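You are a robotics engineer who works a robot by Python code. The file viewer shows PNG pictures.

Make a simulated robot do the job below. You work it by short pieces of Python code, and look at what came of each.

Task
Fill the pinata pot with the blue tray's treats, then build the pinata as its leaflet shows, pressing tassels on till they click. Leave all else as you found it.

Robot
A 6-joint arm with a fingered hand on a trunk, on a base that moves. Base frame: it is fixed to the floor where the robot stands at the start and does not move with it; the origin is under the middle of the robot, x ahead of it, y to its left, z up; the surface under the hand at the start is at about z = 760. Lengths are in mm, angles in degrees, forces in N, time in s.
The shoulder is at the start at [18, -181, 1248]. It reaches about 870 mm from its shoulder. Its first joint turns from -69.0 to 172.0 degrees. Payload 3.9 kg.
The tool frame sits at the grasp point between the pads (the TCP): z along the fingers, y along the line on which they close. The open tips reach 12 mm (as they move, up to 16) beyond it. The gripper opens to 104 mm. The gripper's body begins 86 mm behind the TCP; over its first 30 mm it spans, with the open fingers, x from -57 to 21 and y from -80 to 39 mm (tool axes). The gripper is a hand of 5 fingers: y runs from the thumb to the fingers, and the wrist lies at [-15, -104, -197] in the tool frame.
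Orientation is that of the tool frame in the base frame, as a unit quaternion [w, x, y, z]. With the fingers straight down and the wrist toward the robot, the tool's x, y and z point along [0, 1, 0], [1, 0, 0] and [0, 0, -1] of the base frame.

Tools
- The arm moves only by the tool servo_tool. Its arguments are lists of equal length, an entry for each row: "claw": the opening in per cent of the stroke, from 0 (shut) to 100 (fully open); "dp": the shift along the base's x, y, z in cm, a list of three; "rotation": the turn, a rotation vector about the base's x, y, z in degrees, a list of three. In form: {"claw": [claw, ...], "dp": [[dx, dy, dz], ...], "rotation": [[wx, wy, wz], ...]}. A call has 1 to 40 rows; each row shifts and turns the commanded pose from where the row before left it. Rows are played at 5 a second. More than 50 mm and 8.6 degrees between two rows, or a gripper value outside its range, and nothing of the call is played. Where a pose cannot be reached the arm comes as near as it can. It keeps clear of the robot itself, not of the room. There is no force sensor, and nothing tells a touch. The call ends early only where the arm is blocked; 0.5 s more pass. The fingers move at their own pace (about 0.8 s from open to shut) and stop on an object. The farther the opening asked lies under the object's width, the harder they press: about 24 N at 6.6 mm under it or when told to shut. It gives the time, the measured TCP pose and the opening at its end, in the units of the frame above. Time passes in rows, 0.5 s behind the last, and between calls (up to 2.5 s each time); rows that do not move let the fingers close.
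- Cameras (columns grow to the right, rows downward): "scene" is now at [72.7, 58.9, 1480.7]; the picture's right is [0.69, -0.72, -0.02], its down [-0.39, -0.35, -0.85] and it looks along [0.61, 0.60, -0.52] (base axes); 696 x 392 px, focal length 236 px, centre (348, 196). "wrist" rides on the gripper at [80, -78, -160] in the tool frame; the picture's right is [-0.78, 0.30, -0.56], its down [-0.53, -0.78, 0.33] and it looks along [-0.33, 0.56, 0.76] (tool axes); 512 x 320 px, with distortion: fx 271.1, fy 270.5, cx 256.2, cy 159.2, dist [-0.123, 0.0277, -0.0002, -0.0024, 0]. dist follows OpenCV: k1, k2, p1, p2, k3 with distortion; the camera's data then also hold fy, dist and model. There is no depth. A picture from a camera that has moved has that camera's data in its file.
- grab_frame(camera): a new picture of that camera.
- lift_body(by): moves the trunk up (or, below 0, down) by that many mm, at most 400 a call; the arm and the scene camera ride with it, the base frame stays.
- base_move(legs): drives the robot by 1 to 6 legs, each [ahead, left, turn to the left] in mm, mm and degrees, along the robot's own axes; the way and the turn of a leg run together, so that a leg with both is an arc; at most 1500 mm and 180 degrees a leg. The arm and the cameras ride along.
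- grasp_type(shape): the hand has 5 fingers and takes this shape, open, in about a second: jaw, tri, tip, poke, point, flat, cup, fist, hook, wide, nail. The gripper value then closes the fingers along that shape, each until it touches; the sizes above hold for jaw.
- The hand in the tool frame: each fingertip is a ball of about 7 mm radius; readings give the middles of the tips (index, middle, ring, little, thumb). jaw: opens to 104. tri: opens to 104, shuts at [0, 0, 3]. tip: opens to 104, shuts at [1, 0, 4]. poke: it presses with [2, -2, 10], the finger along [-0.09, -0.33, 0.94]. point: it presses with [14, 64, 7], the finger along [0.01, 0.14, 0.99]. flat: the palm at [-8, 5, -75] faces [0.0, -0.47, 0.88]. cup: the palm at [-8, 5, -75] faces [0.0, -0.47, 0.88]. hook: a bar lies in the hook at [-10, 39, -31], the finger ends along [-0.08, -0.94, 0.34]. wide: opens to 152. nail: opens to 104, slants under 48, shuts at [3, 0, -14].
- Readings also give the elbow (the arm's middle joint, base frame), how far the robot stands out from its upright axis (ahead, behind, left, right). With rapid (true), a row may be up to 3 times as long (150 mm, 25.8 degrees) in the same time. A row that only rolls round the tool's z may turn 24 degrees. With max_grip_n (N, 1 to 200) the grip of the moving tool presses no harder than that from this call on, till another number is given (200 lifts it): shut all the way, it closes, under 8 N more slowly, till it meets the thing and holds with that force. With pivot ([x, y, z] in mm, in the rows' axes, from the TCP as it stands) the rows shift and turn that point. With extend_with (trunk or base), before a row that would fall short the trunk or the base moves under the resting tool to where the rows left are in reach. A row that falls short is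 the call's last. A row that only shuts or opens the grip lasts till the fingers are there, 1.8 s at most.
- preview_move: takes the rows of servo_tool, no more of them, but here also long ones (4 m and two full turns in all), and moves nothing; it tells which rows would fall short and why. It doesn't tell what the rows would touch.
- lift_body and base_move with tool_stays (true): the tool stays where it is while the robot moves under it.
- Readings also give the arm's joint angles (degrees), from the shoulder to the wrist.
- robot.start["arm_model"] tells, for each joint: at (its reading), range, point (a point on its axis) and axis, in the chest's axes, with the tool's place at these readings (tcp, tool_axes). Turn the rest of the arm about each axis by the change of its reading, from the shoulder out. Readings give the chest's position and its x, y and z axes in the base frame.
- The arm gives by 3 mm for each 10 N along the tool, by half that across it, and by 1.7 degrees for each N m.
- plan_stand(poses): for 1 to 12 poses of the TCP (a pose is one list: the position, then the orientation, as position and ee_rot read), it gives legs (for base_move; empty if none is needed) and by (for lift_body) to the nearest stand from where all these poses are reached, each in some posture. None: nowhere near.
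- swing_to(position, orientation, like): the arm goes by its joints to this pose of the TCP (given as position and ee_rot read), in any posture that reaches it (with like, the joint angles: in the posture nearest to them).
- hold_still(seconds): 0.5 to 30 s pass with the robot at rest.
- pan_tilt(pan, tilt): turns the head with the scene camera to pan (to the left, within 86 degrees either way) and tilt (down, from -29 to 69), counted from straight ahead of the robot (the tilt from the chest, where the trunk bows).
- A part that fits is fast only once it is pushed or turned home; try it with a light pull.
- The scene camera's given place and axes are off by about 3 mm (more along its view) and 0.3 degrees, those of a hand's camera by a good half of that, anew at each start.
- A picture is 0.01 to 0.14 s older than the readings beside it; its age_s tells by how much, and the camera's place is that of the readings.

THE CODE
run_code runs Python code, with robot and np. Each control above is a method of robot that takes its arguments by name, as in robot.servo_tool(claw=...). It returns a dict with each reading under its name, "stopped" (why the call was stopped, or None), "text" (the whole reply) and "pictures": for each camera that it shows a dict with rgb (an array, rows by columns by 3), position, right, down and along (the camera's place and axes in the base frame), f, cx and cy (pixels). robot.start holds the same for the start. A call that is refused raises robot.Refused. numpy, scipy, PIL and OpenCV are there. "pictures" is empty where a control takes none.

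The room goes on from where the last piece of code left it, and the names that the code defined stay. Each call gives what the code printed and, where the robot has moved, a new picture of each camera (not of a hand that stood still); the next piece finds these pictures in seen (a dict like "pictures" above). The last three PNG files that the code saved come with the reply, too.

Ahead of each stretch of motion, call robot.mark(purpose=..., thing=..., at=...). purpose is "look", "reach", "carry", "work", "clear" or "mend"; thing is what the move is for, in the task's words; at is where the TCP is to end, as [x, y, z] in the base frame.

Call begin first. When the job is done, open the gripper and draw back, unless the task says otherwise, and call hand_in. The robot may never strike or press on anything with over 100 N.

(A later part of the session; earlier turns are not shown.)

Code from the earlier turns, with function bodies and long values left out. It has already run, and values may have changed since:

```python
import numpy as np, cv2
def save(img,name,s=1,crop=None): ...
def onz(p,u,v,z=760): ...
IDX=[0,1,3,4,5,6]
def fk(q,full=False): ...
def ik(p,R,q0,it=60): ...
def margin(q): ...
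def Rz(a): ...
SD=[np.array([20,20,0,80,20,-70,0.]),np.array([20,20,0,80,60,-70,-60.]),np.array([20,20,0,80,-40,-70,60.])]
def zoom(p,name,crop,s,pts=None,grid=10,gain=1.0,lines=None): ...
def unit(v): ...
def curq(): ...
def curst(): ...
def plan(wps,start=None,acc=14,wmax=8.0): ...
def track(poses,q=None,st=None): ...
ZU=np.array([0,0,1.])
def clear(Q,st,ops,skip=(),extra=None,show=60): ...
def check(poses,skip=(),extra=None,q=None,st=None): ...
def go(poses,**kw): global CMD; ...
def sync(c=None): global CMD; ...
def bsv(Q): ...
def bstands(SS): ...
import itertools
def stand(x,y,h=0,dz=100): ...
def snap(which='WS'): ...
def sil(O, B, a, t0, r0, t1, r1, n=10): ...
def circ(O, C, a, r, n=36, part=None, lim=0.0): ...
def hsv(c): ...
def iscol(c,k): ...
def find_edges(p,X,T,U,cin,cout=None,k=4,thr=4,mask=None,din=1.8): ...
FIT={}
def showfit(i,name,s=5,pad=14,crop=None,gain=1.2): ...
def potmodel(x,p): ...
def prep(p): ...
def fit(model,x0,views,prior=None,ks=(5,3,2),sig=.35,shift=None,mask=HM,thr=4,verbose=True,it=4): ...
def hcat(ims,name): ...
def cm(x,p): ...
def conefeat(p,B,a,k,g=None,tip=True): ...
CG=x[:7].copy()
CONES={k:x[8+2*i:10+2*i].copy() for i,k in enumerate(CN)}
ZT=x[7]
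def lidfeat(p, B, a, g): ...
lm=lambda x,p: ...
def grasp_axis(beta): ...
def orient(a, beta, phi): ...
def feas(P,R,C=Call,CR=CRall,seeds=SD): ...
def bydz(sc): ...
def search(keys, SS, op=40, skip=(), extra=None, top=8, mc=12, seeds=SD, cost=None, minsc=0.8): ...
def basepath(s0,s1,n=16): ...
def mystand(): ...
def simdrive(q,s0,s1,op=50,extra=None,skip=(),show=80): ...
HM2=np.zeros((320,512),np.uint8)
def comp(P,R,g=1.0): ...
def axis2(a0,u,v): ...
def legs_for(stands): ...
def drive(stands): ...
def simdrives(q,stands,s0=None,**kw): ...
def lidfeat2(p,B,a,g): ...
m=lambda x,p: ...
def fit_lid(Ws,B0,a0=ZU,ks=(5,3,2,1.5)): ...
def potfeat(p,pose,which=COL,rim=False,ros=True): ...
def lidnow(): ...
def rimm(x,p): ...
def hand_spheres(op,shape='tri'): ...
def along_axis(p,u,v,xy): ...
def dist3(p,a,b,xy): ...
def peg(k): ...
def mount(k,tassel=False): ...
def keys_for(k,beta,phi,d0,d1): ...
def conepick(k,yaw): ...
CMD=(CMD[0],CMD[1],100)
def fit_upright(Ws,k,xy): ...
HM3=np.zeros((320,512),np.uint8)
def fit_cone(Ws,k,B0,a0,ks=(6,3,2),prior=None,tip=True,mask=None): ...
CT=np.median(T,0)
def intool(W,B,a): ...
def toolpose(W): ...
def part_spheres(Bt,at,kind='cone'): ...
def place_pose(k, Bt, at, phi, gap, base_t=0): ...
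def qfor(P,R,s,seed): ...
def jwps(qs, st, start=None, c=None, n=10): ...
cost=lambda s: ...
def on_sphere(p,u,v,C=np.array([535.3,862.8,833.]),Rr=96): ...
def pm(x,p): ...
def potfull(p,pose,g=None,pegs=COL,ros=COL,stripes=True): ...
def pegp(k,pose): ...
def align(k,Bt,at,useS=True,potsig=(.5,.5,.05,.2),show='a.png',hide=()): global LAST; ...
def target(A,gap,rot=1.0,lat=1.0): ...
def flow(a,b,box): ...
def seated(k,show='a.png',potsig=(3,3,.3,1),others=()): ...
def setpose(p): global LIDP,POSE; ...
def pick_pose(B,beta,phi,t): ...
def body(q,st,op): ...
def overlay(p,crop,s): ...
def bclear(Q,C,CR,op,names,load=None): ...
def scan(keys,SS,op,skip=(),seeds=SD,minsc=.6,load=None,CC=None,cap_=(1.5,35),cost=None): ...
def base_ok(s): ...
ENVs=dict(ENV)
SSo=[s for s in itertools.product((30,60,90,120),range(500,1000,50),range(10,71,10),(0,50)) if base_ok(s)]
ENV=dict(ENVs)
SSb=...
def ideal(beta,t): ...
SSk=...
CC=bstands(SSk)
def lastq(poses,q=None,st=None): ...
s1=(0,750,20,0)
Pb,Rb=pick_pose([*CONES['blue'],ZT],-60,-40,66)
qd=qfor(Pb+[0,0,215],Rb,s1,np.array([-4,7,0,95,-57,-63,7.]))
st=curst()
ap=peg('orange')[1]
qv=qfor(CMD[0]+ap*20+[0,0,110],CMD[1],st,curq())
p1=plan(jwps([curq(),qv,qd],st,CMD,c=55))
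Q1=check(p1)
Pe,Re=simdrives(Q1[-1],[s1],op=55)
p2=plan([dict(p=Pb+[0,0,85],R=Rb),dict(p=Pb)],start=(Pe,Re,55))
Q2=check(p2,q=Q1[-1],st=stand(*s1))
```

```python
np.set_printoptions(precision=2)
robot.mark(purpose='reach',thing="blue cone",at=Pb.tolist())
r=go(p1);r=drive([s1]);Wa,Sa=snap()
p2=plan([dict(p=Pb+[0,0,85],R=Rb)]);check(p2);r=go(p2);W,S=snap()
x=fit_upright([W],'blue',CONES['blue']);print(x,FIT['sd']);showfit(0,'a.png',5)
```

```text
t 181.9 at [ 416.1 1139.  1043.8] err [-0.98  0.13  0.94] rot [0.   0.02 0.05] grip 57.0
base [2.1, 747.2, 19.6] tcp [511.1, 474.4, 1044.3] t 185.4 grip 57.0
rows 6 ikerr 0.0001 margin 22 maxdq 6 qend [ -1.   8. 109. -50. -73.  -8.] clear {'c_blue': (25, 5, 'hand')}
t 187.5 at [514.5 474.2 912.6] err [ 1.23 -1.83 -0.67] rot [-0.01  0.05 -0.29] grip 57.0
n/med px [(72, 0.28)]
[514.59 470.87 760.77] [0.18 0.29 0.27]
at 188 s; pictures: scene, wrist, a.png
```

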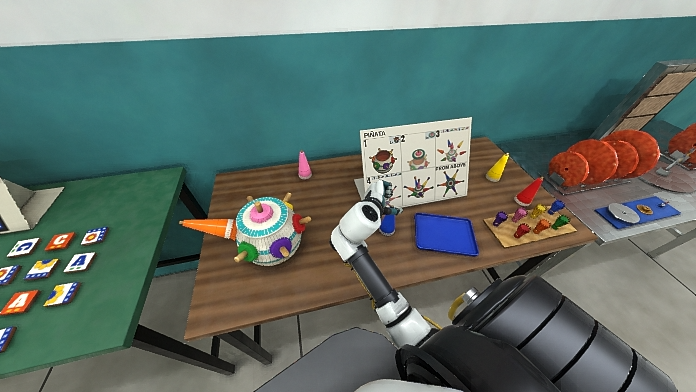

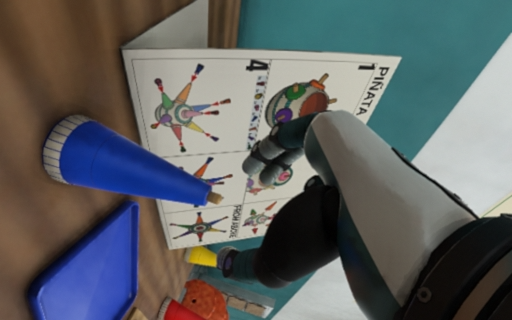

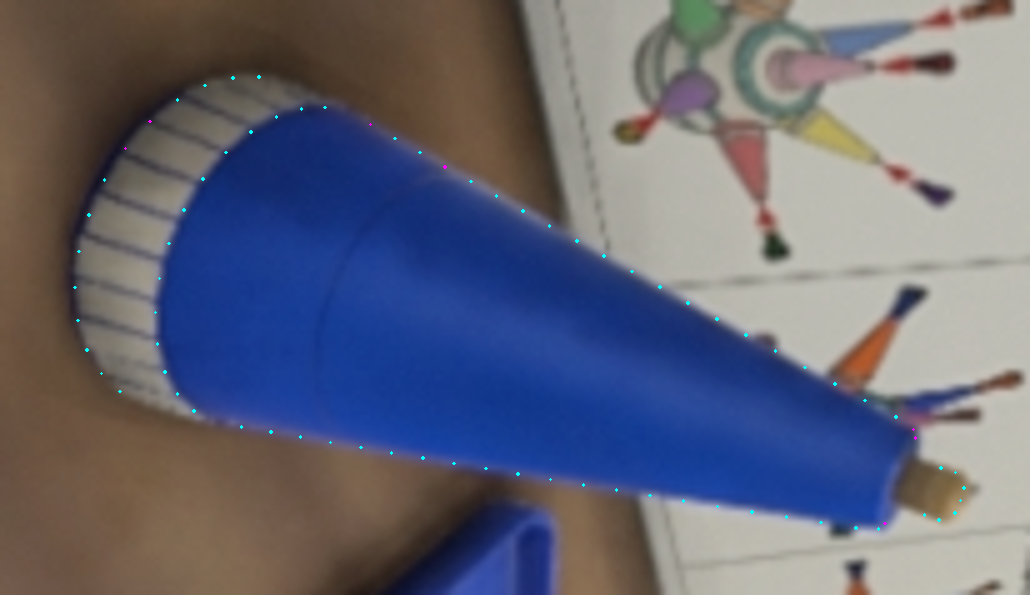

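```python
Wh0=W;CONES['blue']=np.array([514.2,472.0]);Pb,Rb=pick_pose([*CONES['blue'],ZT],-60,-40,66);Pb=Pb+Rb@np.array([0,1.2,0])
r=go(plan([dict(p=Pb+[0,0,40],R=Rb,c=52,b=10,v=25),dict(p=Pb,v=18)]));Wg,Sg=snap();Wg['mask']=HM3
x,sd=fit(lambda x,p:conefeat(p,x,ZU,'blue'),np.r_[CONES['blue'],ZT],[Wh0,Wg,Wa,Sa],shift=(.8,.08),ks=(4,2),mask=HM2,prior=lambda x:np.array([(x[2]-ZT)/.5]));print(x,sd)
Bt,at=intool(FIT['cams'][1],x,ZU);print(Bt,at,'axis point at grasp',Bt+at*66,r['fingertips']);showfit(1,'a.png',5)
```

```text
t 189.2 at [515.2 473.7 828.6] err [ 0.22 -1.05  0.33] rot [-0.01  0.05 -0.29] grip 53.7
n/med px [(70, 0.26), (30, 0.12), (34, 0.35), (66, 0.21)]
[514.01 471.   760.62] [0.52 0.57 0.38]
[56.21 -1.61 36.89] [-0.87 -0.   -0.5 ] axis point at grasp [-0.94 -1.82  3.88] [[8.0, 35.1, 3.4], [-9.1, 34.1, 4.5], [-24.7, -7.1, -55.3], [-36.6, -8.2, -61.9], [-0.2, -33.7, 3.3]]
at 189 s; pictures: scene, wrist, a.png
```

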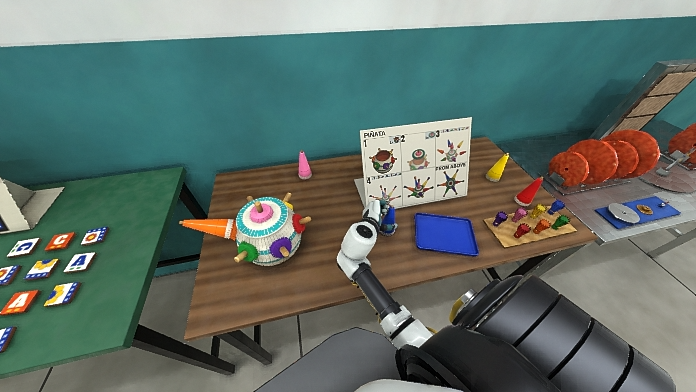

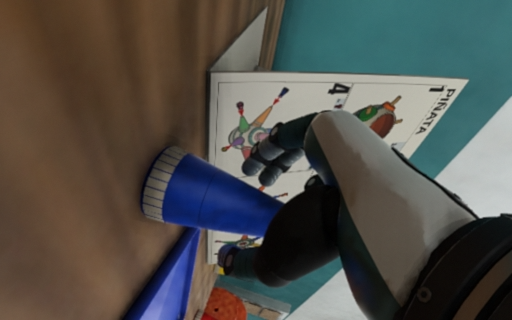

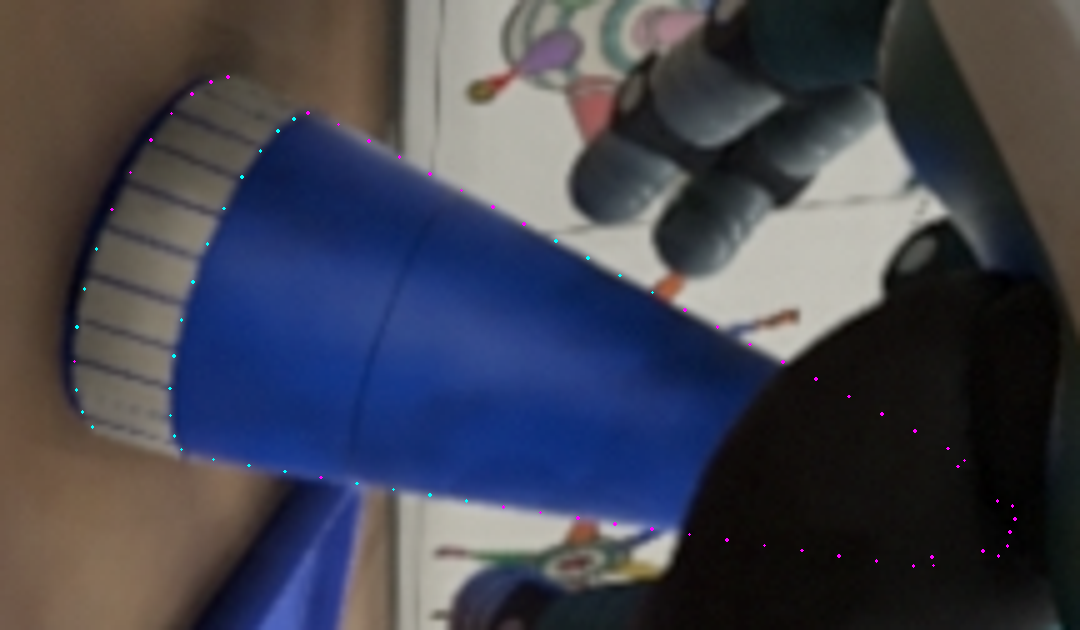

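```python
def conefeat(p,B,a,k,g=None,tip=True):
    r0,hb,r1,H,rt,rp,Ht=CG if g is None else g;O=p['position'];rr=lambda t:r1+(rt-r1)*(t-hb)/(H-hb)
    X,T,U=sil(O,B,a,hb+3,rr(hb+3),H-3,rr(H-3),24);F=[(X,T,U,k,None,3.0)]
    X,T,U=circ(O,B+hb*a,a,r1,18,'near',.3);F.append((X,T,U*.3-a,k,None))
    X,T,U=circ(O,B,a,r0,18,'near',.3);F.append((X,T,U*.3-a,'white',None,1.5))
    if tip:
        F.append((*sil(O,B,a,H+6,rp,Ht-1.5,rp,2),'wood',None))
        X,T,U=circ(O,B+Ht*a,a,rp-.5,3,'far',.9);F.append((X,T,U*.3+a,'wood',None))
        X,T,U=circ(O,B+H*a,a,rt-.3,8,'far',.1);m=[0,1,6,7];F.append((X[m],T[m],(U+.3*a)[m],k,None,1.25))
    return F
_is=iscol
def iscol(c,k):
    if k=='blue':
        h,s,v=hsv(c).T;h=h*2;return (h>208)&(h<245)&(s>95)&(v>18)
    if k=='purple':
        h,s,v=hsv(c).T;h=h*2;return (h>252)&(h<295)&(s>85)&(v>15)
    if k=='white':
        h,s,v=hsv(c).T;return (s<80)&(v>40)
    return _is(c,k)
r=go([(CMD[0],CMD[1],0)]*2,max_grip_n=12);print(r['fingertips']);Wh=snap('W')
robot.mark(purpose='carry',thing="blue cone onto the blue peg",at=(peg('blue')[0]+peg('blue')[1]*70).tolist())
r=go(plan([dict(p=CMD[0]+[0,0,30],v=15)]));print(r['fingertips']);W=snap('W')
ims=[]
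for w in (Wh,W):
    P,R=toolpose(w);B,a,sd=fit_cone([w],'blue',P+R@Bt,R@at);print(intool(w,B,a),sd);ims.append(showfit(0,None,4))
hcat(ims,'a.png')
```

```text
t 190.8 at [514.8 474.1 828.3] err [-0.18 -0.65  0.03] rot [-0.01  0.05 -0.29] grip 31.1
[[8.4, 20.8, 4.5], [-8.9, 17.8, 4.4], [-24.4, -6.9, -57.1], [-36.1, -8.5, -62.6], [-0.2, -27.3, 2.6]]
t 191.9 at [515.3 474.2 858.3] err [ 0.32 -0.55  0.03] rot [-0.01  0.05 -0.29] grip 27.5
[[8.4, 20.8, 4.5], [-9.9, 16.8, 4.5], [-25.3, -4.7, -64.3], [-37.6, -6.4, -69.8], [0.2, -26.1, 3.3]]
n/med px [(56, 0.15)]
(array([56.  , -4.76, 37.11]), array([-0.87,  0.01, -0.49])) [0.4  0.64 0.39 0.58 0.49]
n/med px [(56, 0.12)]
(array([56.05, -4.59, 37.28]), array([-0.86,  0.01, -0.51])) [0.4  0.62 0.32 0.62 0.49]
at 192 s; pictures: scene, wrist, a.png
```

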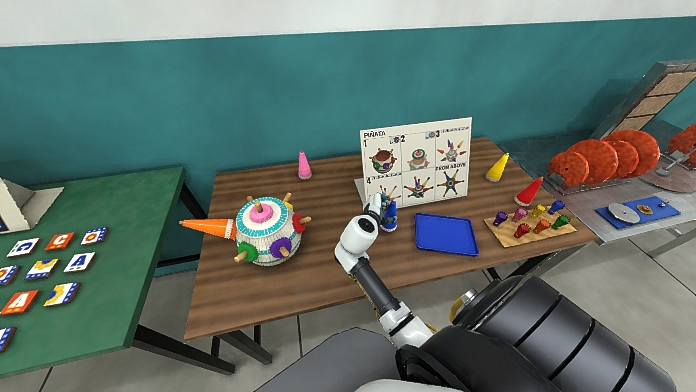

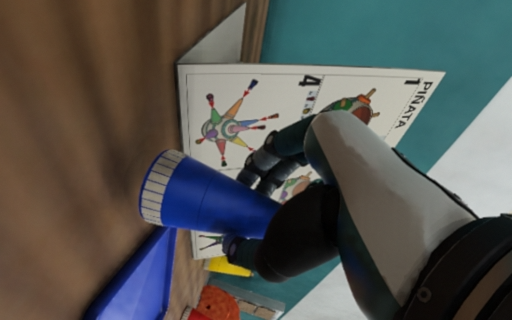

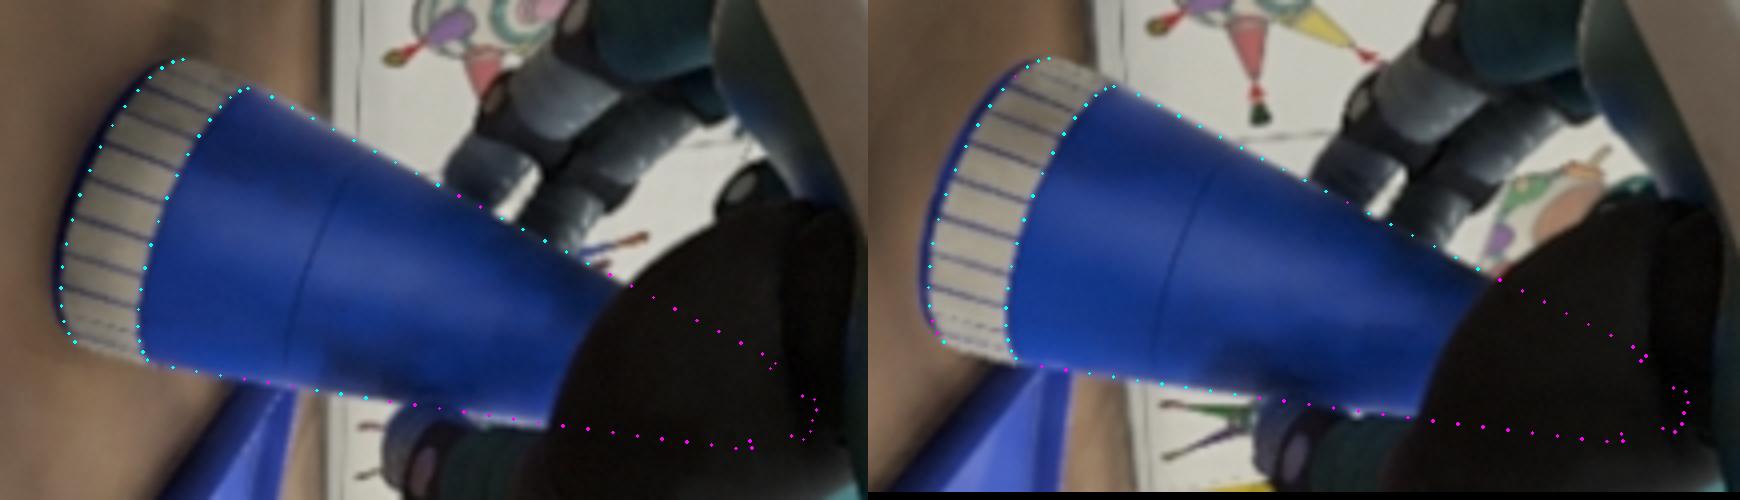

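```python
import inspect
names=['snap','save','zoom','hcat','proj','ray','onz','tri','cur','curq','curst','mystand','stand','fk','ik','qfor','bik','bsv','bmargin','tool','orient','grasp_axis','pick_pose','place_pose','ideal','peg','pegp','scan','search','bstands','base_ok','ask','plan','jwps','check','go','sync','comp','upd','drive','simdrives','part_spheres','mount','setpose','fit','showfit','sil','circ','conefeat','potfull','lidfeat2','fit_upright','fit_cone','intool','toolpose','align','target','seated','iscol']
print(CMD); print(list(ENV.keys())); print(mystand())
```

```text
snap (which='WS')
save (img, name, s=1, crop=None)
zoom (p, name, crop, s, pts=None, grid=10, gain=1.0, lines=None)
hcat (ims, name)
proj (p, X)
ray (p, u, v)
onz (p, u, v, z=760)
tri (obs)
cur ()
curq ()
curst ()
mystand ()
stand (x, y, h=0, dz=100)
fk (q, full=False)
ik (p, R, q0, it=60)
qfor (P, R, s, seed)
bik (P, R, Q, it=30)
bsv (Q)
bmargin (Q)
tool (yaw, tilt=0, roll=0)
orient (a, beta, phi)
grasp_axis (beta)
pick_pose (B, beta, phi, t)
place_pose (k, Bt, at, phi, gap, base_t=0)
ideal (beta, t)
peg (k)
pegp (k, pose)
scan (keys, SS, op, skip=(), seeds=[array([ 20.,  20.,   0.,  80.,  20., -70.,   0.]), array([ 20.,  20.,   0.,  80.,  60., -70., -60.]), array([ 20.,  20.,   0.,  80., -40., -70.,  60.])], minsc=0.6, load=None, CC=None, cap_=(1.5, 35), cost=None)
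search (keys, SS, op=40, skip=(), extra=None, top=8, mc=12, seeds=[array([ 20.,  20.,   0.,  80.,  20., -70.,   0.]), array([ 20.,  20.,   0.,  80.,  60., -70., -60.]), array([ 20.,  20.,   0.,  80., -40., -70.,  60.])], cost=None, minsc=0.8)
bstands (SS)
base_ok (s)
ask (poses)
plan (wps, start=None, acc=14, wmax=8.0)
jwps (qs, st, start=None, c=None, n=10)
check (poses, skip=(), extra=None, q=None, st=None)
go (poses, **kw)
sync (c=None)
comp (P, R, g=1.0)
upd (r)
drive (stands)
simdrives (q, stands, s0=None, **kw)
part_spheres (Bt, at, kind='cone')
mount (k, tassel=False)
setpose (p)
fit (model, x0, views, prior=None, ks=(5, 3, 2), sig=0.35, shift=None, mask=array([[0, 0, 0, ..., 0, 0, 0],
       [0, 0, 0, ..., 0, 0, 0],
       [0, 0, 0, ..., 0, 0, 0],
       ...,
       [0, 0, 0, ..., 1, 1, 1],
       [0, 0, 0, ..., 1, 1, 1],
       [0, 0, 0, ..., 1, 1, 1]], shape=(320, 512), dtype=uint8), thr=4, verbose=True, it=4)
showfit (i, name, s=5, pad=14, crop=None, gain=1.2)
sil (O, B, a, t0, r0, t1, r1, n=10)
circ (O, C, a, r, n=36, part=None, lim=0.0)
conefeat (p, B, a, k, g=None, tip=True)
potfull (p, pose, g=None, pegs=['blue', 'orange', 'green', 'purple', 'red', 'yellow'], ros=['blue', 'orange', 'green', 'purple', 'red', 'yellow'], stripes=True)
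lidfeat2 (p, B, a, g)
fit_upright (Ws, k, xy)
fit_cone (Ws, k, B0, a0, ks=(6, 3, 2), prior=None, tip=True, mask=None)
intool (W, B, a)
toolpose (W)
target (A, gap, rot=1.0, lat=1.0)
seated (k, show='a.png', potsig=(3, 3, 0.3, 1), others=())
iscol (c, k)
(array([514.98, 474.75, 858.27]), array([[-0.08,  0.99,  0.14],
       [ 0.49,  0.16, -0.86],
       [-0.87,  0.  , -0.5 ]]), np.float64(0.0))
['table', 'wall', 'leaflet', 'c_blue', 'c_pink', 'c_purple', 'c_yellow', 'c_red', 'pot', 'pegs', 'green_table', 't_purple', 't_pink', 't_yellow', 't_blue', 't_red', 't_orange', 't_green', 'c_orange', 'c_green']
(2.0, 747.7, 19.6, 0.0)
at 192 s; pictures: none, as the robot has not moved
```

```python
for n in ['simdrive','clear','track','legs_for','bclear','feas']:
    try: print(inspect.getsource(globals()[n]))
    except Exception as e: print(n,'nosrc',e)
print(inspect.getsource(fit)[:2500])
W,S=snap();save(W['rgb'],'w.png',2);save(S['rgb'],'s.png',2)
print(curq(),IDX)
```

```text
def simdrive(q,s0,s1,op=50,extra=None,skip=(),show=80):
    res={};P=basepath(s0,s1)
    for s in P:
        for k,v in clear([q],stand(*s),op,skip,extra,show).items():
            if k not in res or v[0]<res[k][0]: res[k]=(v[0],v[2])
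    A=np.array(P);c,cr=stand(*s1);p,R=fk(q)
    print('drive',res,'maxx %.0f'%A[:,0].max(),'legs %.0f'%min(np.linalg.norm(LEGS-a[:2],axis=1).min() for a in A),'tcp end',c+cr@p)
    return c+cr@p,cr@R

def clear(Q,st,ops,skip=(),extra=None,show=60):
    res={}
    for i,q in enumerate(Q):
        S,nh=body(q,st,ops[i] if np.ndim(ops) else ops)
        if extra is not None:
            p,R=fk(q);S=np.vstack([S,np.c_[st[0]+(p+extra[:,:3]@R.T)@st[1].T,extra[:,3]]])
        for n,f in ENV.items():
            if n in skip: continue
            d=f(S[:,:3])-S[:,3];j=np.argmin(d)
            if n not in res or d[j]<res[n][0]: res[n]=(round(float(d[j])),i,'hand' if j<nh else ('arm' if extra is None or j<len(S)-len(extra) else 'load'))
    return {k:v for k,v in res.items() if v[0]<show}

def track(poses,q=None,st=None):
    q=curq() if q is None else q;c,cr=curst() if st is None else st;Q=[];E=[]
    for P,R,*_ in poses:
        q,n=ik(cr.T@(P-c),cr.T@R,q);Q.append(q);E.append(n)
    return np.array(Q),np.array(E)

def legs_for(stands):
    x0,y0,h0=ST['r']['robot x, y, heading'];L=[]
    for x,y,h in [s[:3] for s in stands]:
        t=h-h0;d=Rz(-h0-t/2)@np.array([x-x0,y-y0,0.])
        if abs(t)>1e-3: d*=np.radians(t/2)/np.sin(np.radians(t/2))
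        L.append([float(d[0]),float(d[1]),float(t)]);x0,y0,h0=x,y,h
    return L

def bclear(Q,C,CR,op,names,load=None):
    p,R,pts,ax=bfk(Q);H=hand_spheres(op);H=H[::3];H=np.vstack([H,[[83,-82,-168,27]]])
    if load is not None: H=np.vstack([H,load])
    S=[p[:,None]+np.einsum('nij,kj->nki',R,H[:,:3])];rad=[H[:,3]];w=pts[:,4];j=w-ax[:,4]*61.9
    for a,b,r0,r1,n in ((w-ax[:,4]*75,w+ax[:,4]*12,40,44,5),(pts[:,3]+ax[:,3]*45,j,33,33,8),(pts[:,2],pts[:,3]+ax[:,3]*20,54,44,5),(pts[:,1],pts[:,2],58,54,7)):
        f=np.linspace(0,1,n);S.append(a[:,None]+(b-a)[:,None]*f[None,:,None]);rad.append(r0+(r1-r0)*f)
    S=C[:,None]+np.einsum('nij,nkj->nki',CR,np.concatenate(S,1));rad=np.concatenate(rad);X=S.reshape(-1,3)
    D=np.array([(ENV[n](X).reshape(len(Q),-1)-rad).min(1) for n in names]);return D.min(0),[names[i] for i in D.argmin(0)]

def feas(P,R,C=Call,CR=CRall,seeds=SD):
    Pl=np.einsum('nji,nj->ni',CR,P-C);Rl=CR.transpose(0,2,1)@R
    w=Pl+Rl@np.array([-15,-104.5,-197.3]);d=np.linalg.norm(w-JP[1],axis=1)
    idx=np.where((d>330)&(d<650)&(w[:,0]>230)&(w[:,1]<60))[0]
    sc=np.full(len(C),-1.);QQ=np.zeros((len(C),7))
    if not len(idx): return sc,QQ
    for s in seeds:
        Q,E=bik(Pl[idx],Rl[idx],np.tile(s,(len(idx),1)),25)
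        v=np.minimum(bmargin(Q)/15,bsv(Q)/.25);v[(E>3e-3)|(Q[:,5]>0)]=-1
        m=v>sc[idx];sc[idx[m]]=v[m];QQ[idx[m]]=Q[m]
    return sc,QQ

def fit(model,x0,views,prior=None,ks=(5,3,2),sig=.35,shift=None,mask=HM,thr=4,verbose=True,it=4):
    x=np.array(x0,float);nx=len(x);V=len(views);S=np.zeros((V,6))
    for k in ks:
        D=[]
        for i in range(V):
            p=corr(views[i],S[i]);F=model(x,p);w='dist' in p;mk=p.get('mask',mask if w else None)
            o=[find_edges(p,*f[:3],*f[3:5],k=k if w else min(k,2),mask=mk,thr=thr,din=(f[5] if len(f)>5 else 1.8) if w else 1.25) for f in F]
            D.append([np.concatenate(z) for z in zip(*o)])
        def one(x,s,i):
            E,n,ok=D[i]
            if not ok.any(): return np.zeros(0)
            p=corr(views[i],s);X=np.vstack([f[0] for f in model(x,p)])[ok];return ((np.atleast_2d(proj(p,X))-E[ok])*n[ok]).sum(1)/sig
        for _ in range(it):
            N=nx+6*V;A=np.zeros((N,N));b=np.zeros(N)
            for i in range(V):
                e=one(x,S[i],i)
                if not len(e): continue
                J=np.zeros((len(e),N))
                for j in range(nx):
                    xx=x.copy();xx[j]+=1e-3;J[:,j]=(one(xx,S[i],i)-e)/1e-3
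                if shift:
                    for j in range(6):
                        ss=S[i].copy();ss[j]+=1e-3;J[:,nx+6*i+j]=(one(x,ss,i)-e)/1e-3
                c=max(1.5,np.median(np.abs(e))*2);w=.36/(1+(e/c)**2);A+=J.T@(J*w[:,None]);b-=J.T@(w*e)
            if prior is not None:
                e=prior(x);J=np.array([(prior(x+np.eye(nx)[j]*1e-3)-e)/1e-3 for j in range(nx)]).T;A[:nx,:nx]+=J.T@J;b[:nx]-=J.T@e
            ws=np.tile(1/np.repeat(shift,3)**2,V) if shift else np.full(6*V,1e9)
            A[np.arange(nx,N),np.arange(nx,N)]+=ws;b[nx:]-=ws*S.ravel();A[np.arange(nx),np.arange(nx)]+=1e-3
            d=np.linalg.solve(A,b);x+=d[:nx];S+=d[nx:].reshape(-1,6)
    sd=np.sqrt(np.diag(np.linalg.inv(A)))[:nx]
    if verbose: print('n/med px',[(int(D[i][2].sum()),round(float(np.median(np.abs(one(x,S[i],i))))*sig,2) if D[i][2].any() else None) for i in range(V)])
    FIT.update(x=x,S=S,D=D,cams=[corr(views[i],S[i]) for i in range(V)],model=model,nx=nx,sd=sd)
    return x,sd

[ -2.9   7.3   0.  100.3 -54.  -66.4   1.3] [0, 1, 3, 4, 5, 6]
at 192 s; pictures: w.png, s.png
```

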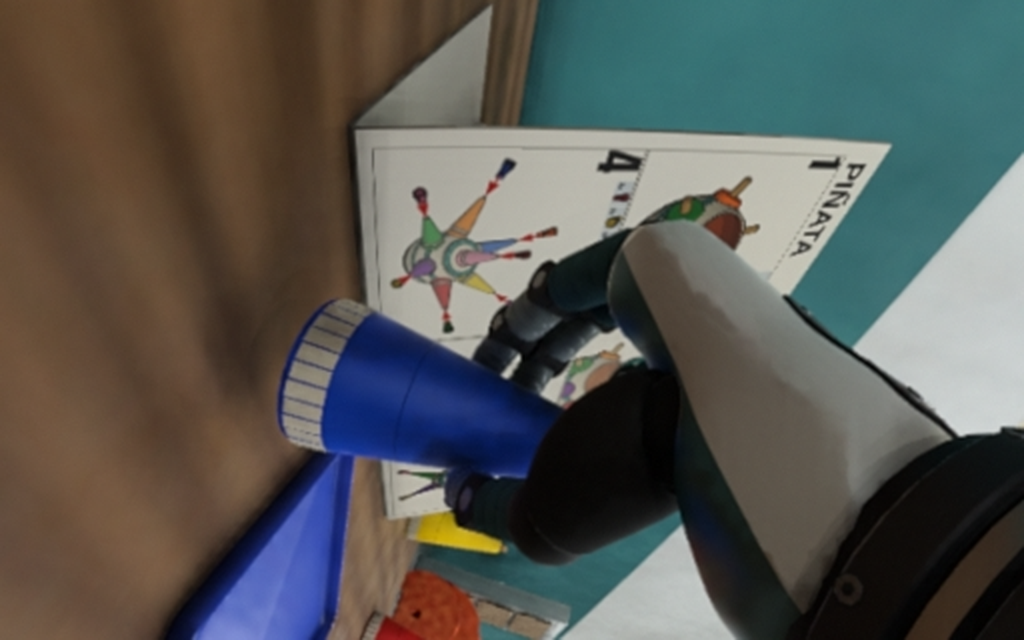

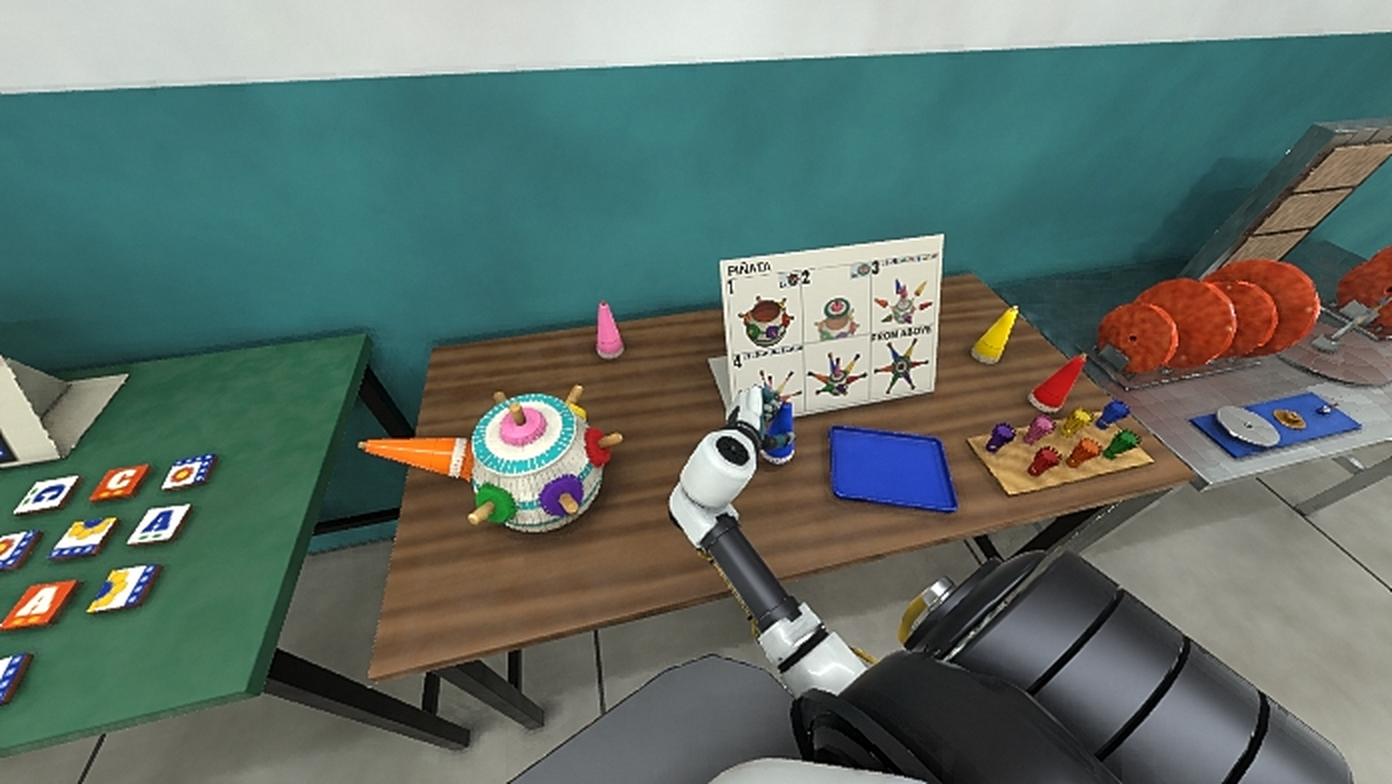

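```python
ENV.pop('c_blue',None)
W['mask']=HM3
P,R=toolpose(W)
Bt=np.array([56.05,-4.6,37.3]);at=unit(np.array([-0.86,0.01,-0.51]))
B,a,sd=fit_cone([W],'blue',P+R@Bt,R@at,tip=False,prior=lambda B_,a_:np.r_[R.T@(B_-P-R@Bt)/1.5,np.degrees(np.cross(a_,ZU))/1.5])
Bt,at=intool(W,B,a);print(Bt,at.round(3).tolist(),a,sd)
LD=part_spheres(Bt,at)
SS=[(x,y,h,dz) for x in (30,60,90,120) for y in range(650,951,25) for h in range(20,91,10) for dz in (0,)]
SS=[s for s in SS if base_ok(s)];CC=bstands(SS)
for phi in (25,35,45,55,65):
    keys=[place_pose('blue',Bt,at,phi,g) for g in (55,2)]
    print(phi,scan(keys,SS,52,skip=('tassels',),CC=CC)[:3])
```

```text
n/med px [(55, 0.1)]
[56.02 -4.58 37.3 ] [-0.861, 0.013, -0.508] [0.01 0.01 1.  ] [0.36 0.55 0.3  0.55 0.44]
25 [(0.91, 1.37, 32, 'pegs', (120, 700, 70, 0), [23, 52, 88, 68, -94, -32]), (0.85, 1.28, 32, 'pegs', (60, 725, 70, 0), [31, 53, 73, 67, -96, -45]), (0.82, 1.23, 32, 'pegs', (90, 700, 70, 0), [30, 50, 79, 65, -97, -39])]
35 [(0.93, 1.4, 32, 'pegs', (90, 800, 60, 0), [25, 54, 83, 80, -94, -49]), (0.93, 1.43, 32, 'pegs', (120, 775, 60, 0), [24, 51, 89, 78, -94, -43]), (0.93, 1.54, 32, 'pegs', (120, 675, 70, 0), [26, 52, 83, 76, -90, -40])]
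45 [(0.93, 1.43, 32, 'pegs', (120, 775, 60, 0), [22, 55, 85, 90, -88, -52]), (0.93, 1.47, 32, 'pegs', (90, 675, 70, 0), [31, 54, 70, 85, -89, -55]), (0.93, 1.42, 32, 'pegs', (90, 775, 60, 0), [30, 51, 75, 86, -94, -58])]
55 [(0.93, 1.41, 32, 'pegs', (90, 800, 60, 0), [26, 57, 69, 101, -92, -69]), (0.93, 1.46, 32, 'pegs', (120, 775, 60, 0), [22, 57, 79, 101, -87, -63]), (0.93, 1.57, 32, 'pegs', (120, 650, 70, 0), [28, 53, 71, 94, -85, -60])]
65 [(0.93, 1.43, 32, 'pegs', (120, 675, 70, 0), [24, 58, 66, 110, -84, -72]), (0.93, 1.56, 32, 'pegs', (120, 775, 60, 0), [25, 56, 70, 109, -91, -74]), (0.93, 1.41, 32, 'pegs', (120, 650, 70, 0), [30, 53, 62, 103, -87, -71])]
at 192 s; pictures: none, as the robot has not moved
```

```python
S1=(105,775,60,0);phi=40
Pp,Rp=place_pose('blue',Bt,at,phi,55)
seed=np.array([24,54,0,83,82,-92,-49.])
qp=qfor(Pp,Rp,S1,seed);print(qp.round(),Pp)
for off,yaw in (((0,0,150),0),((-40,-40,150),0),((-40,0,170),10),((-20,-60,110),0),((0,-100,70),0),((0,20,120),0)):
    Pc=Pp+off;Rc=Rz(yaw)@Rp
    qc=qfor(Pc,Rc,S1,qp);c,cr=curst();p,R=fk(qc);print(off,qc[IDX].round(),'sv',bsv(qc[None]).round(2),'here',c+cr@p,clear([qc],curst(),40,extra=LD,show=100))
    simdrives(qc,[S1],op=40,extra=LD)
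```

```text
[ 26.  52.   0.  83.  82. -93. -50.] [722.7  946.17 928.58]
(0, 0, 150) [  42.   56.   87.   88. -107.  -38.] sv [0.39] here [ 580.79  482.13 1079.13] {}
drive {} maxx 105 legs 366 tcp end [ 722.7   946.17 1078.58]
(-40, -40, 150) [ 19.  82. 101. 112. -83. -37.] sv [0.17] here [ 524.42  477.52 1079.07] {}
drive {} maxx 105 legs 366 tcp end [ 682.7   906.18 1078.58]
(-40, 0, 170) [  42.   57.   93.   95. -112.  -37.] sv [0.41] here [ 550.27  508.01 1099.11] {}
drive {} maxx 105 legs 366 tcp end [ 682.7   946.17 1098.58]
(-20, -60, 110) [  8.  87.  97. 118. -75. -47.] sv [0.11] here [ 526.78  449.35 1039.07] {}
drive {'pot': (72, 'load')} maxx 105 legs 366 tcp end [ 702.71  886.18 1038.58]
Traceback (most recent call last):
  File "code113", line 7, in <module>
    qc=qfor(Pc,Rc,S1,qp);c,cr=curst();p,R=fk(qc);print(off,qc[IDX].round(),'sv',bsv(qc[None]).round(2),'here',c+cr@p,clear([qc],curst(),40,extra=LD,show=100))
  File "code84", line 12, in qfor
    c,cr=stand(*s) if len(s)==4 else s;q,n=ik(cr.T@(P-c),cr.T@R,seed,80);assert n<3e-3,n;return q
                                                                                ^^^^^^
AssertionError: 0.0251073248740198
at 192 s; pictures: none, as the robot has not moved
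```

```python
q0=curq();st=curst()
for off in ((10,0,100),(10,-20,90),(20,-40,80)):
    qc=qfor(Pp+off,Rp,S1,qp);print(off,qc[IDX].round(),bsv(qc[None]).round(2))
    simdrives(qc,[S1],op=40,extra=LD)
qc=qfor(Pp+(10,-20,90),Rp,S1,qp)
q1=qfor(CMD[0]+(-25,0,90),CMD[1],st,q0)
wp=jwps([q0,q1,qc],st,start=CMD)
ps=plan(wp);Q=check(ps,extra=LD);print(bsv(Q).min());print(np.array([p[0] for p in ps])[::2].round())
```

```text
(10, 0, 100) [  37.   55.   84.   86. -103.  -43.] [0.39]
drive {'leaflet': (52, 'load')} maxx 105 legs 366 tcp end [ 732.69  946.16 1028.58]
(10, -20, 90) [ 32.  60.  86.  91. -98. -45.] [0.37]
drive {'leaflet': (49, 'load'), 'pegs': (78, 'load'), 'pot': (78, 'load')} maxx 105 legs 366 tcp end [ 732.7   926.17 1018.58]
(20, -40, 80) [ 28.  63.  84.  94. -96. -48.] [0.34]
drive {'leaflet': (36, 'load'), 'pegs': (75, 'load')} maxx 105 legs 366 tcp end [ 742.7   906.17 1008.58]
rows 15 ikerr 0.0002 margin 17 maxdq 12 qend [ 31.  60.  86.  91. -98. -45.] clear {'table': (25, 0, 'load'), 'leaflet': (29, 8, 'hand')}
0.3707212243000563
[[ 514.  474.  868.]
 [ 534.  468.  882.]
 [ 565.  466.  874.]
 [ 586.  465.  875.]
 [ 595.  464.  895.]
 [ 592.  462.  937.]
 [ 581.  461.  993.]
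 [ 576.  460. 1019.]]
at 192 s; pictures: none, as the robot has not moved
```

```python
qc=qfor(Pp+(0,0,115),Rp,S1,qp);print(qc[IDX].round());simdrives(qc,[S1],op=40,extra=LD)
wp=jwps([q0,qc],st,start=CMD);n=len(wp);Pe=wp[-1]['p'];P0=CMD[0];Pm=P0+(0,0,130)
for i,w in enumerate(wp):
    f=(i+1)/n;w['p']=(1-f)**2*P0+2*f*(1-f)*Pm+f*f*Pe
ps=plan(wp);Q=check(ps,extra=LD);print(bsv(Q).min());print(np.c_[np.array([p[0] for p in ps]),Q[:,IDX]].round())
```

```text
[  37.   57.   87.   88. -103.  -40.]
drive {'leaflet': (67, 'load')} maxx 105 legs 366 tcp end [ 722.69  946.16 1043.58]
rows 15 ikerr 0.0001 margin 11 maxdq 18 qend [  37.   57.   87.   88. -103.  -40.] clear {'table': (21, 0, 'load')}
0.2517355251014867
[[ 515.  475.  864.   -3.    8.  102.  -51.  -68.   -1.]
 [ 515.  475.  876.   -1.    9.  106.  -44.  -73.   -6.]
 [ 516.  475.  896.    2.   12.  111.  -33.  -81.  -12.]
 [ 519.  475.  917.    5.   18.  116.  -20.  -91.  -15.]
 [ 522.  476.  936.    8.   26.  119.   -5.  -99.  -13.]
 [ 527.  476.  954.   10.   35.  121.   12. -104.   -9.]
 [ 532.  477.  970.   11.   45.  121.   30. -102.   -4.]
 [ 538.  477.  985.   12.   55.  119.   47.  -98.   -2.]
 [ 544.  478.  999.   14.   61.  116.   60.  -93.   -5.]
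 [ 552.  479. 1011.   18.   63.  111.   70.  -92.  -12.]
 [ 559.  480. 1022.   23.   62.  105.   78.  -93.  -20.]
 [ 568.  481. 1031.   28.   61.   98.   83.  -96.  -28.]
 [ 575.  481. 1039.   33.   59.   93.   86.  -99.  -35.]
 [ 579.  482. 1043.   35.   57.   89.   88. -102.  -39.]
 [ 581.  482. 1044.   37.   57.   87.   88. -103.  -40.]]
at 192 s; pictures: none, as the robot has not moved
```

```python
robot.mark(purpose='carry',thing='blue cone onto the blue peg',at=[float(v) for v in place_pose('blue',Bt,at,phi,2)[0]])
go(ps,max_grip_n=12)
drive([S1[:3]])
W,S=snap()
P,R=toolpose(W)
B,a,sd=fit_cone([W],'blue',P+R@Bt,R@at,tip=False,prior=lambda B_,a_:np.r_[R.T@(B_-P-R@Bt)/2,np.degrees(np.cross(a_,R@at))/3])
print(intool(W,B,a))
showfit(0,'a.png',3,crop=(0,0,512,320));save(S['rgb'],'s.png',2)
Pp,Rp=place_pose('blue',Bt,at,phi,55)
ps=plan([dict(p=Pp+(4,2,25),R=Rp,b=20),dict(p=Pp,R=Rp,v=20)]);Q=check(ps,extra=LD);print(bsv(Q).min())
```

```text
t 195.5 at [ 583.7  482.  1045.2] err [ 2.89 -0.15  1.07] rot [-0.16 -0.1  -0.04] grip 28.4
STOPPED stopped in leg 1: the robot was blocked (the scanner: something stands in the base's way); the commanded pose is now the measured one
base [85.9, 761.5, 52.2] tcp [720.4, 855.0, 1044.6] t 201.8 grip 27.4
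Traceback (most recent call last):
  File "code116", line 3, in <module>
    drive([S1[:3]])
    ~~~~~^^^^^^^^^^
  File "code67", line 12, in drive
    if r['stopped']: raise RuntimeError(r['text'])
                     ^^^^^^^^^^^^^^^^^^^^^^^^^^^^^
RuntimeError: time_s: 201.8
position: [720.4, 855.0, 1044.6]
ee_rot: [-0.044, -0.132, 0.99, -0.016]
grip_width: 27.4
shape: tri
fingertips: [[8.2, 20.5, 3.8], [-9.9, 16.8, 4.5], [-25.3, -4.7, -64.3], [-37.5, -5.7, -70.1], [-0.1, -24.9, 3.1]]
joint angles: [36.5, 57.0, 0.0, 88.3, 88.0, -102.5, -39.6]
elbow: [540.0, 601.5, 1119.7]
trunk travel left (down, up): [-352.0, 106.0]
robot x, y, heading: [85.9, 761.5, 52.2]
stands out: [529.0, 319.0, 296.0, 598.0]
chest position: [76.4, 746.6, 1249.1]
chest axes: [[0.6091, 0.7924, -0.0317], [-0.7928, 0.6095, 0.0037], [0.0223, 0.0229, 0.9995]]
head pan, tilt: [-32.9, 46.1]
stopped in leg 1: the robot was blocked (the scanner: something stands in the base's way); the commanded pose is now the measured one
at 202 s; pictures: scene, wrist
```

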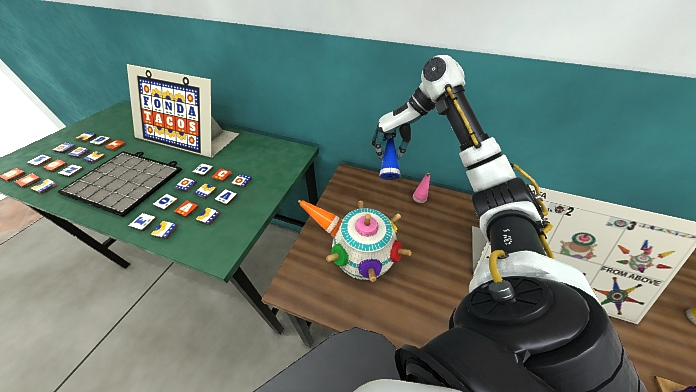

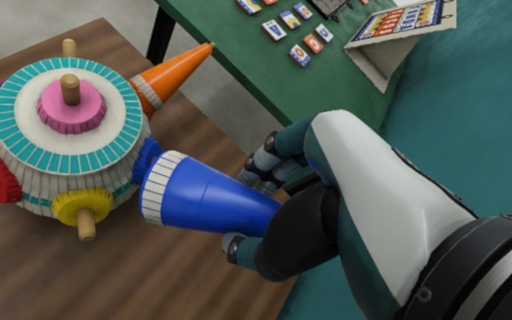

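```python
sync();W,S=snap()
P,R=toolpose(W)
B,a,sd=fit_cone([W],'blue',P+R@Bt,R@at,tip=False,prior=lambda B_,a_:np.r_[R.T@(B_-P-R@Bt)/2,np.degrees(np.cross(a_,R@at))/3])
print(intool(W,B,a),Bt,at)
st=curst();q0=curq()
for phi in (20,30,40,50,60,70,80):
    o=[]
    for g in (55,2):
        Pp,Rp=place_pose('blue',Bt,at,phi,g)
        c,cr=st;q,n=ik(cr.T@(Pp-c),cr.T@Rp,qp,80);o.append((q[IDX].round().astype(int).tolist(),round(n,4),round(margin(q)),bsv(q[None]).round(2).tolist(),clear([q],st,52,show=50)))
    print(phi,o)
zoom(S,'s.png',(200,230,460,392),5,gain=1.3)
x,y,h,_=mystand()
for uv in ((290,372),(345,329),(360,329),(388,341),(401,352)):
    for z in (200,300): print(uv,z,(Rz(-h)@(onz(S,*uv,z)-[x,y,0])).round(),end=' ')
    print()
```

```text
n/med px [(60, 0.14)]
(array([55.22, -3.78, 38.04]), array([-0.85,  0.  , -0.53])) [56.02 -4.58 37.3 ] [-0.86  0.01 -0.51]
20 [([48, 25, 68, 37, -108, -53], np.float64(0.0001), 7, [0.43], {}), ([35, 27, 84, 43, -110, -46], np.float64(0.0), 5, [0.49], {'pot': (43, 0, 'arm'), 'pegs': (33, 0, 'hand')})]
30 [([46, 29, 68, 50, -106, -56], np.float64(0.0), 9, [0.42], {}), ([33, 33, 85, 57, -104, -48], np.float64(0.0002), 11, [0.49], {'pegs': (33, 0, 'hand')})]
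40 [([46, 33, 65, 62, -103, -61], np.float64(0.0), 12, [0.39], {}), ([32, 37, 83, 70, -100, -53], np.float64(0.0), 15, [0.49], {'pegs': (33, 0, 'hand')})]
50 [([47, 36, 59, 72, -102, -69], np.float64(0.0), 13, [0.34], {}), ([31, 41, 78, 82, -97, -61], np.float64(0.0), 18, [0.47], {'pegs': (33, 0, 'hand')})]
60 [([51, 37, 47, 79, -104, -79], np.float64(0.0), 11, [0.25], {}), ([33, 42, 70, 91, -97, -71], np.float64(0.0), 18, [0.43], {'pegs': (33, 0, 'hand')})]
70 [([64, 36, 22, 77, -106, -97], np.float64(0.0176), 9, [0.0], {}), ([37, 42, 58, 98, -101, -81], np.float64(0.0001), 14, [0.35], {'pegs': (33, 0, 'hand')})]
80 [([55, 38, 33, 92, -111, -96], np.float64(0.1521), 4, [0.1], {}), ([46, 40, 40, 98, -109, -94], np.float64(0.0), 6, [0.18], {'pegs': (33, 0, 'hand')})]
(290, 372) 200 [300.  77. 200.] (290, 372) 300 [283.  67. 300.] 
(345, 329) 200 [ 312. -208.  200.] (345, 329) 300 [ 293. -195.  300.] 
(360, 329) 200 [ 273. -268.  200.] (360, 329) 300 [ 258. -250.  300.] 
(388, 341) 200 [ 163. -349.  200.] (388, 341) 300 [ 156. -324.  300.] 
(401, 352) 200 [  98. -370.  200.] (401, 352) 300 [  96. -345.  300.]
at 202 s; pictures: s.png
```

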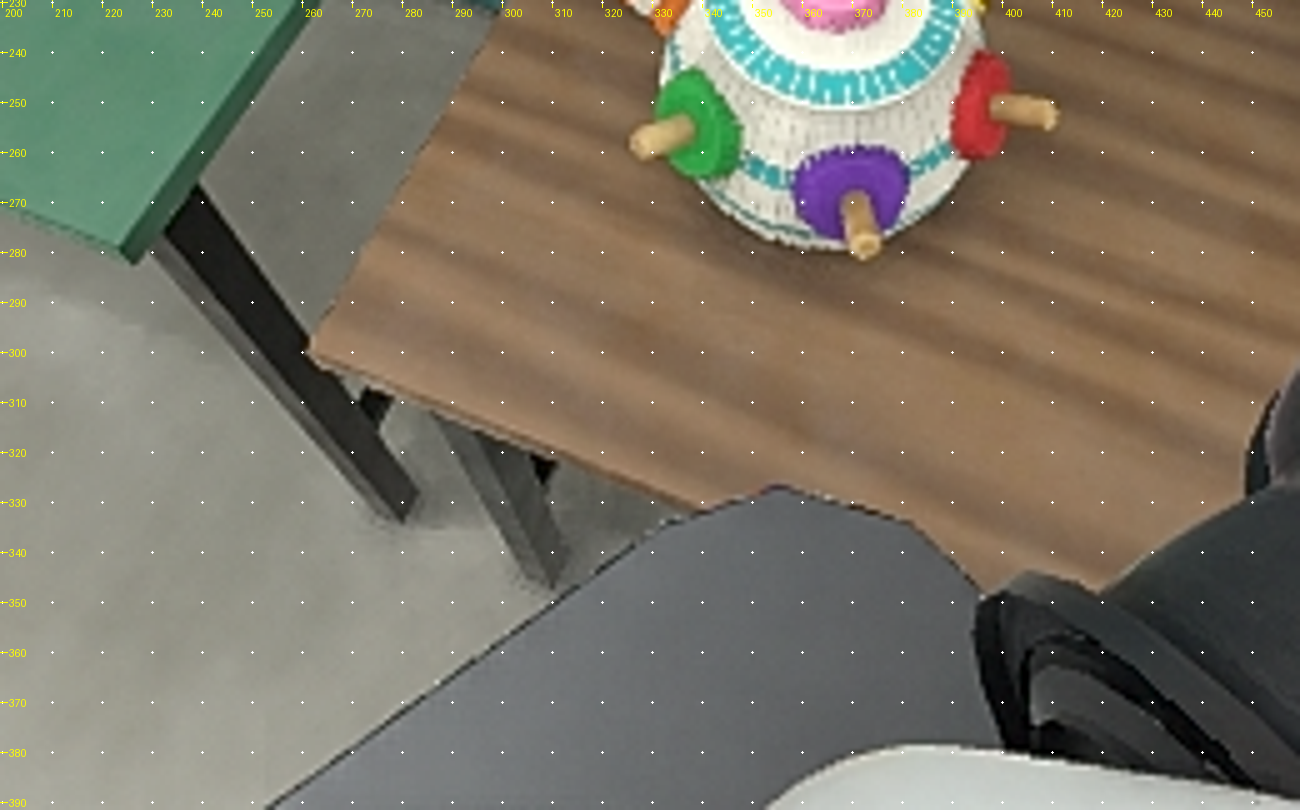

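```python
print('leg foot',[onz(S,*uv,0).round() for uv in ((310,347),(313.5,340))], [onz(S,*uv,0).round() for uv in ((280,334),(283.5,328))])
Bt,at=intool(W,B,a)
phi=45
Pp,Rp=place_pose('blue',Bt,at,phi,52)
LD=part_spheres(Bt,at)
ps=plan([dict(p=Pp+(6,-8,45),R=Rp,b=30),dict(p=Pp,R=Rp,v=20)]);Q=check(ps,extra=LD);print(bsv(Q).min())
go(ps)
A=align('blue',Bt,at,potsig=(2,2,.3,.6));A['cmd']=CMD
save(A['W']['rgb'],'w.png',2)
```

```text
leg foot [array([ 344., 1039.,    0.]), array([ 379., 1035.,    0.])] [array([ 345., 1218.,    0.]), array([ 377., 1215.,    0.])]
rows 7 ikerr 0.0001 margin 7 maxdq 9 qend [  47.   34.   60.   67. -104.  -65.] clear {'pot': (42, 6, 'load'), 'pegs': (3, 6, 'load')}
0.35440228035882543
t 203.8 at [719.5 946.9 925.4] err [-0.81  2.06 -1.31] rot [ 0.03 -0.13 -0.36] grip 27.2
n/med px [(95, 0.18), (203, 0.17)]
gap 51.7 lat [-0.02  1.33 -1.14] |1.8| tilt [-0.05  0.86 -0.67] sd [0.63 0.66 0.5  0.35 0.46] pot [534.96 858.72   0.02  24.27] in tool [54.45 -4.89 38.71] [-0.842, 0.02, -0.538]
at 204 s; pictures: scene, wrist, a.png, w.png
```

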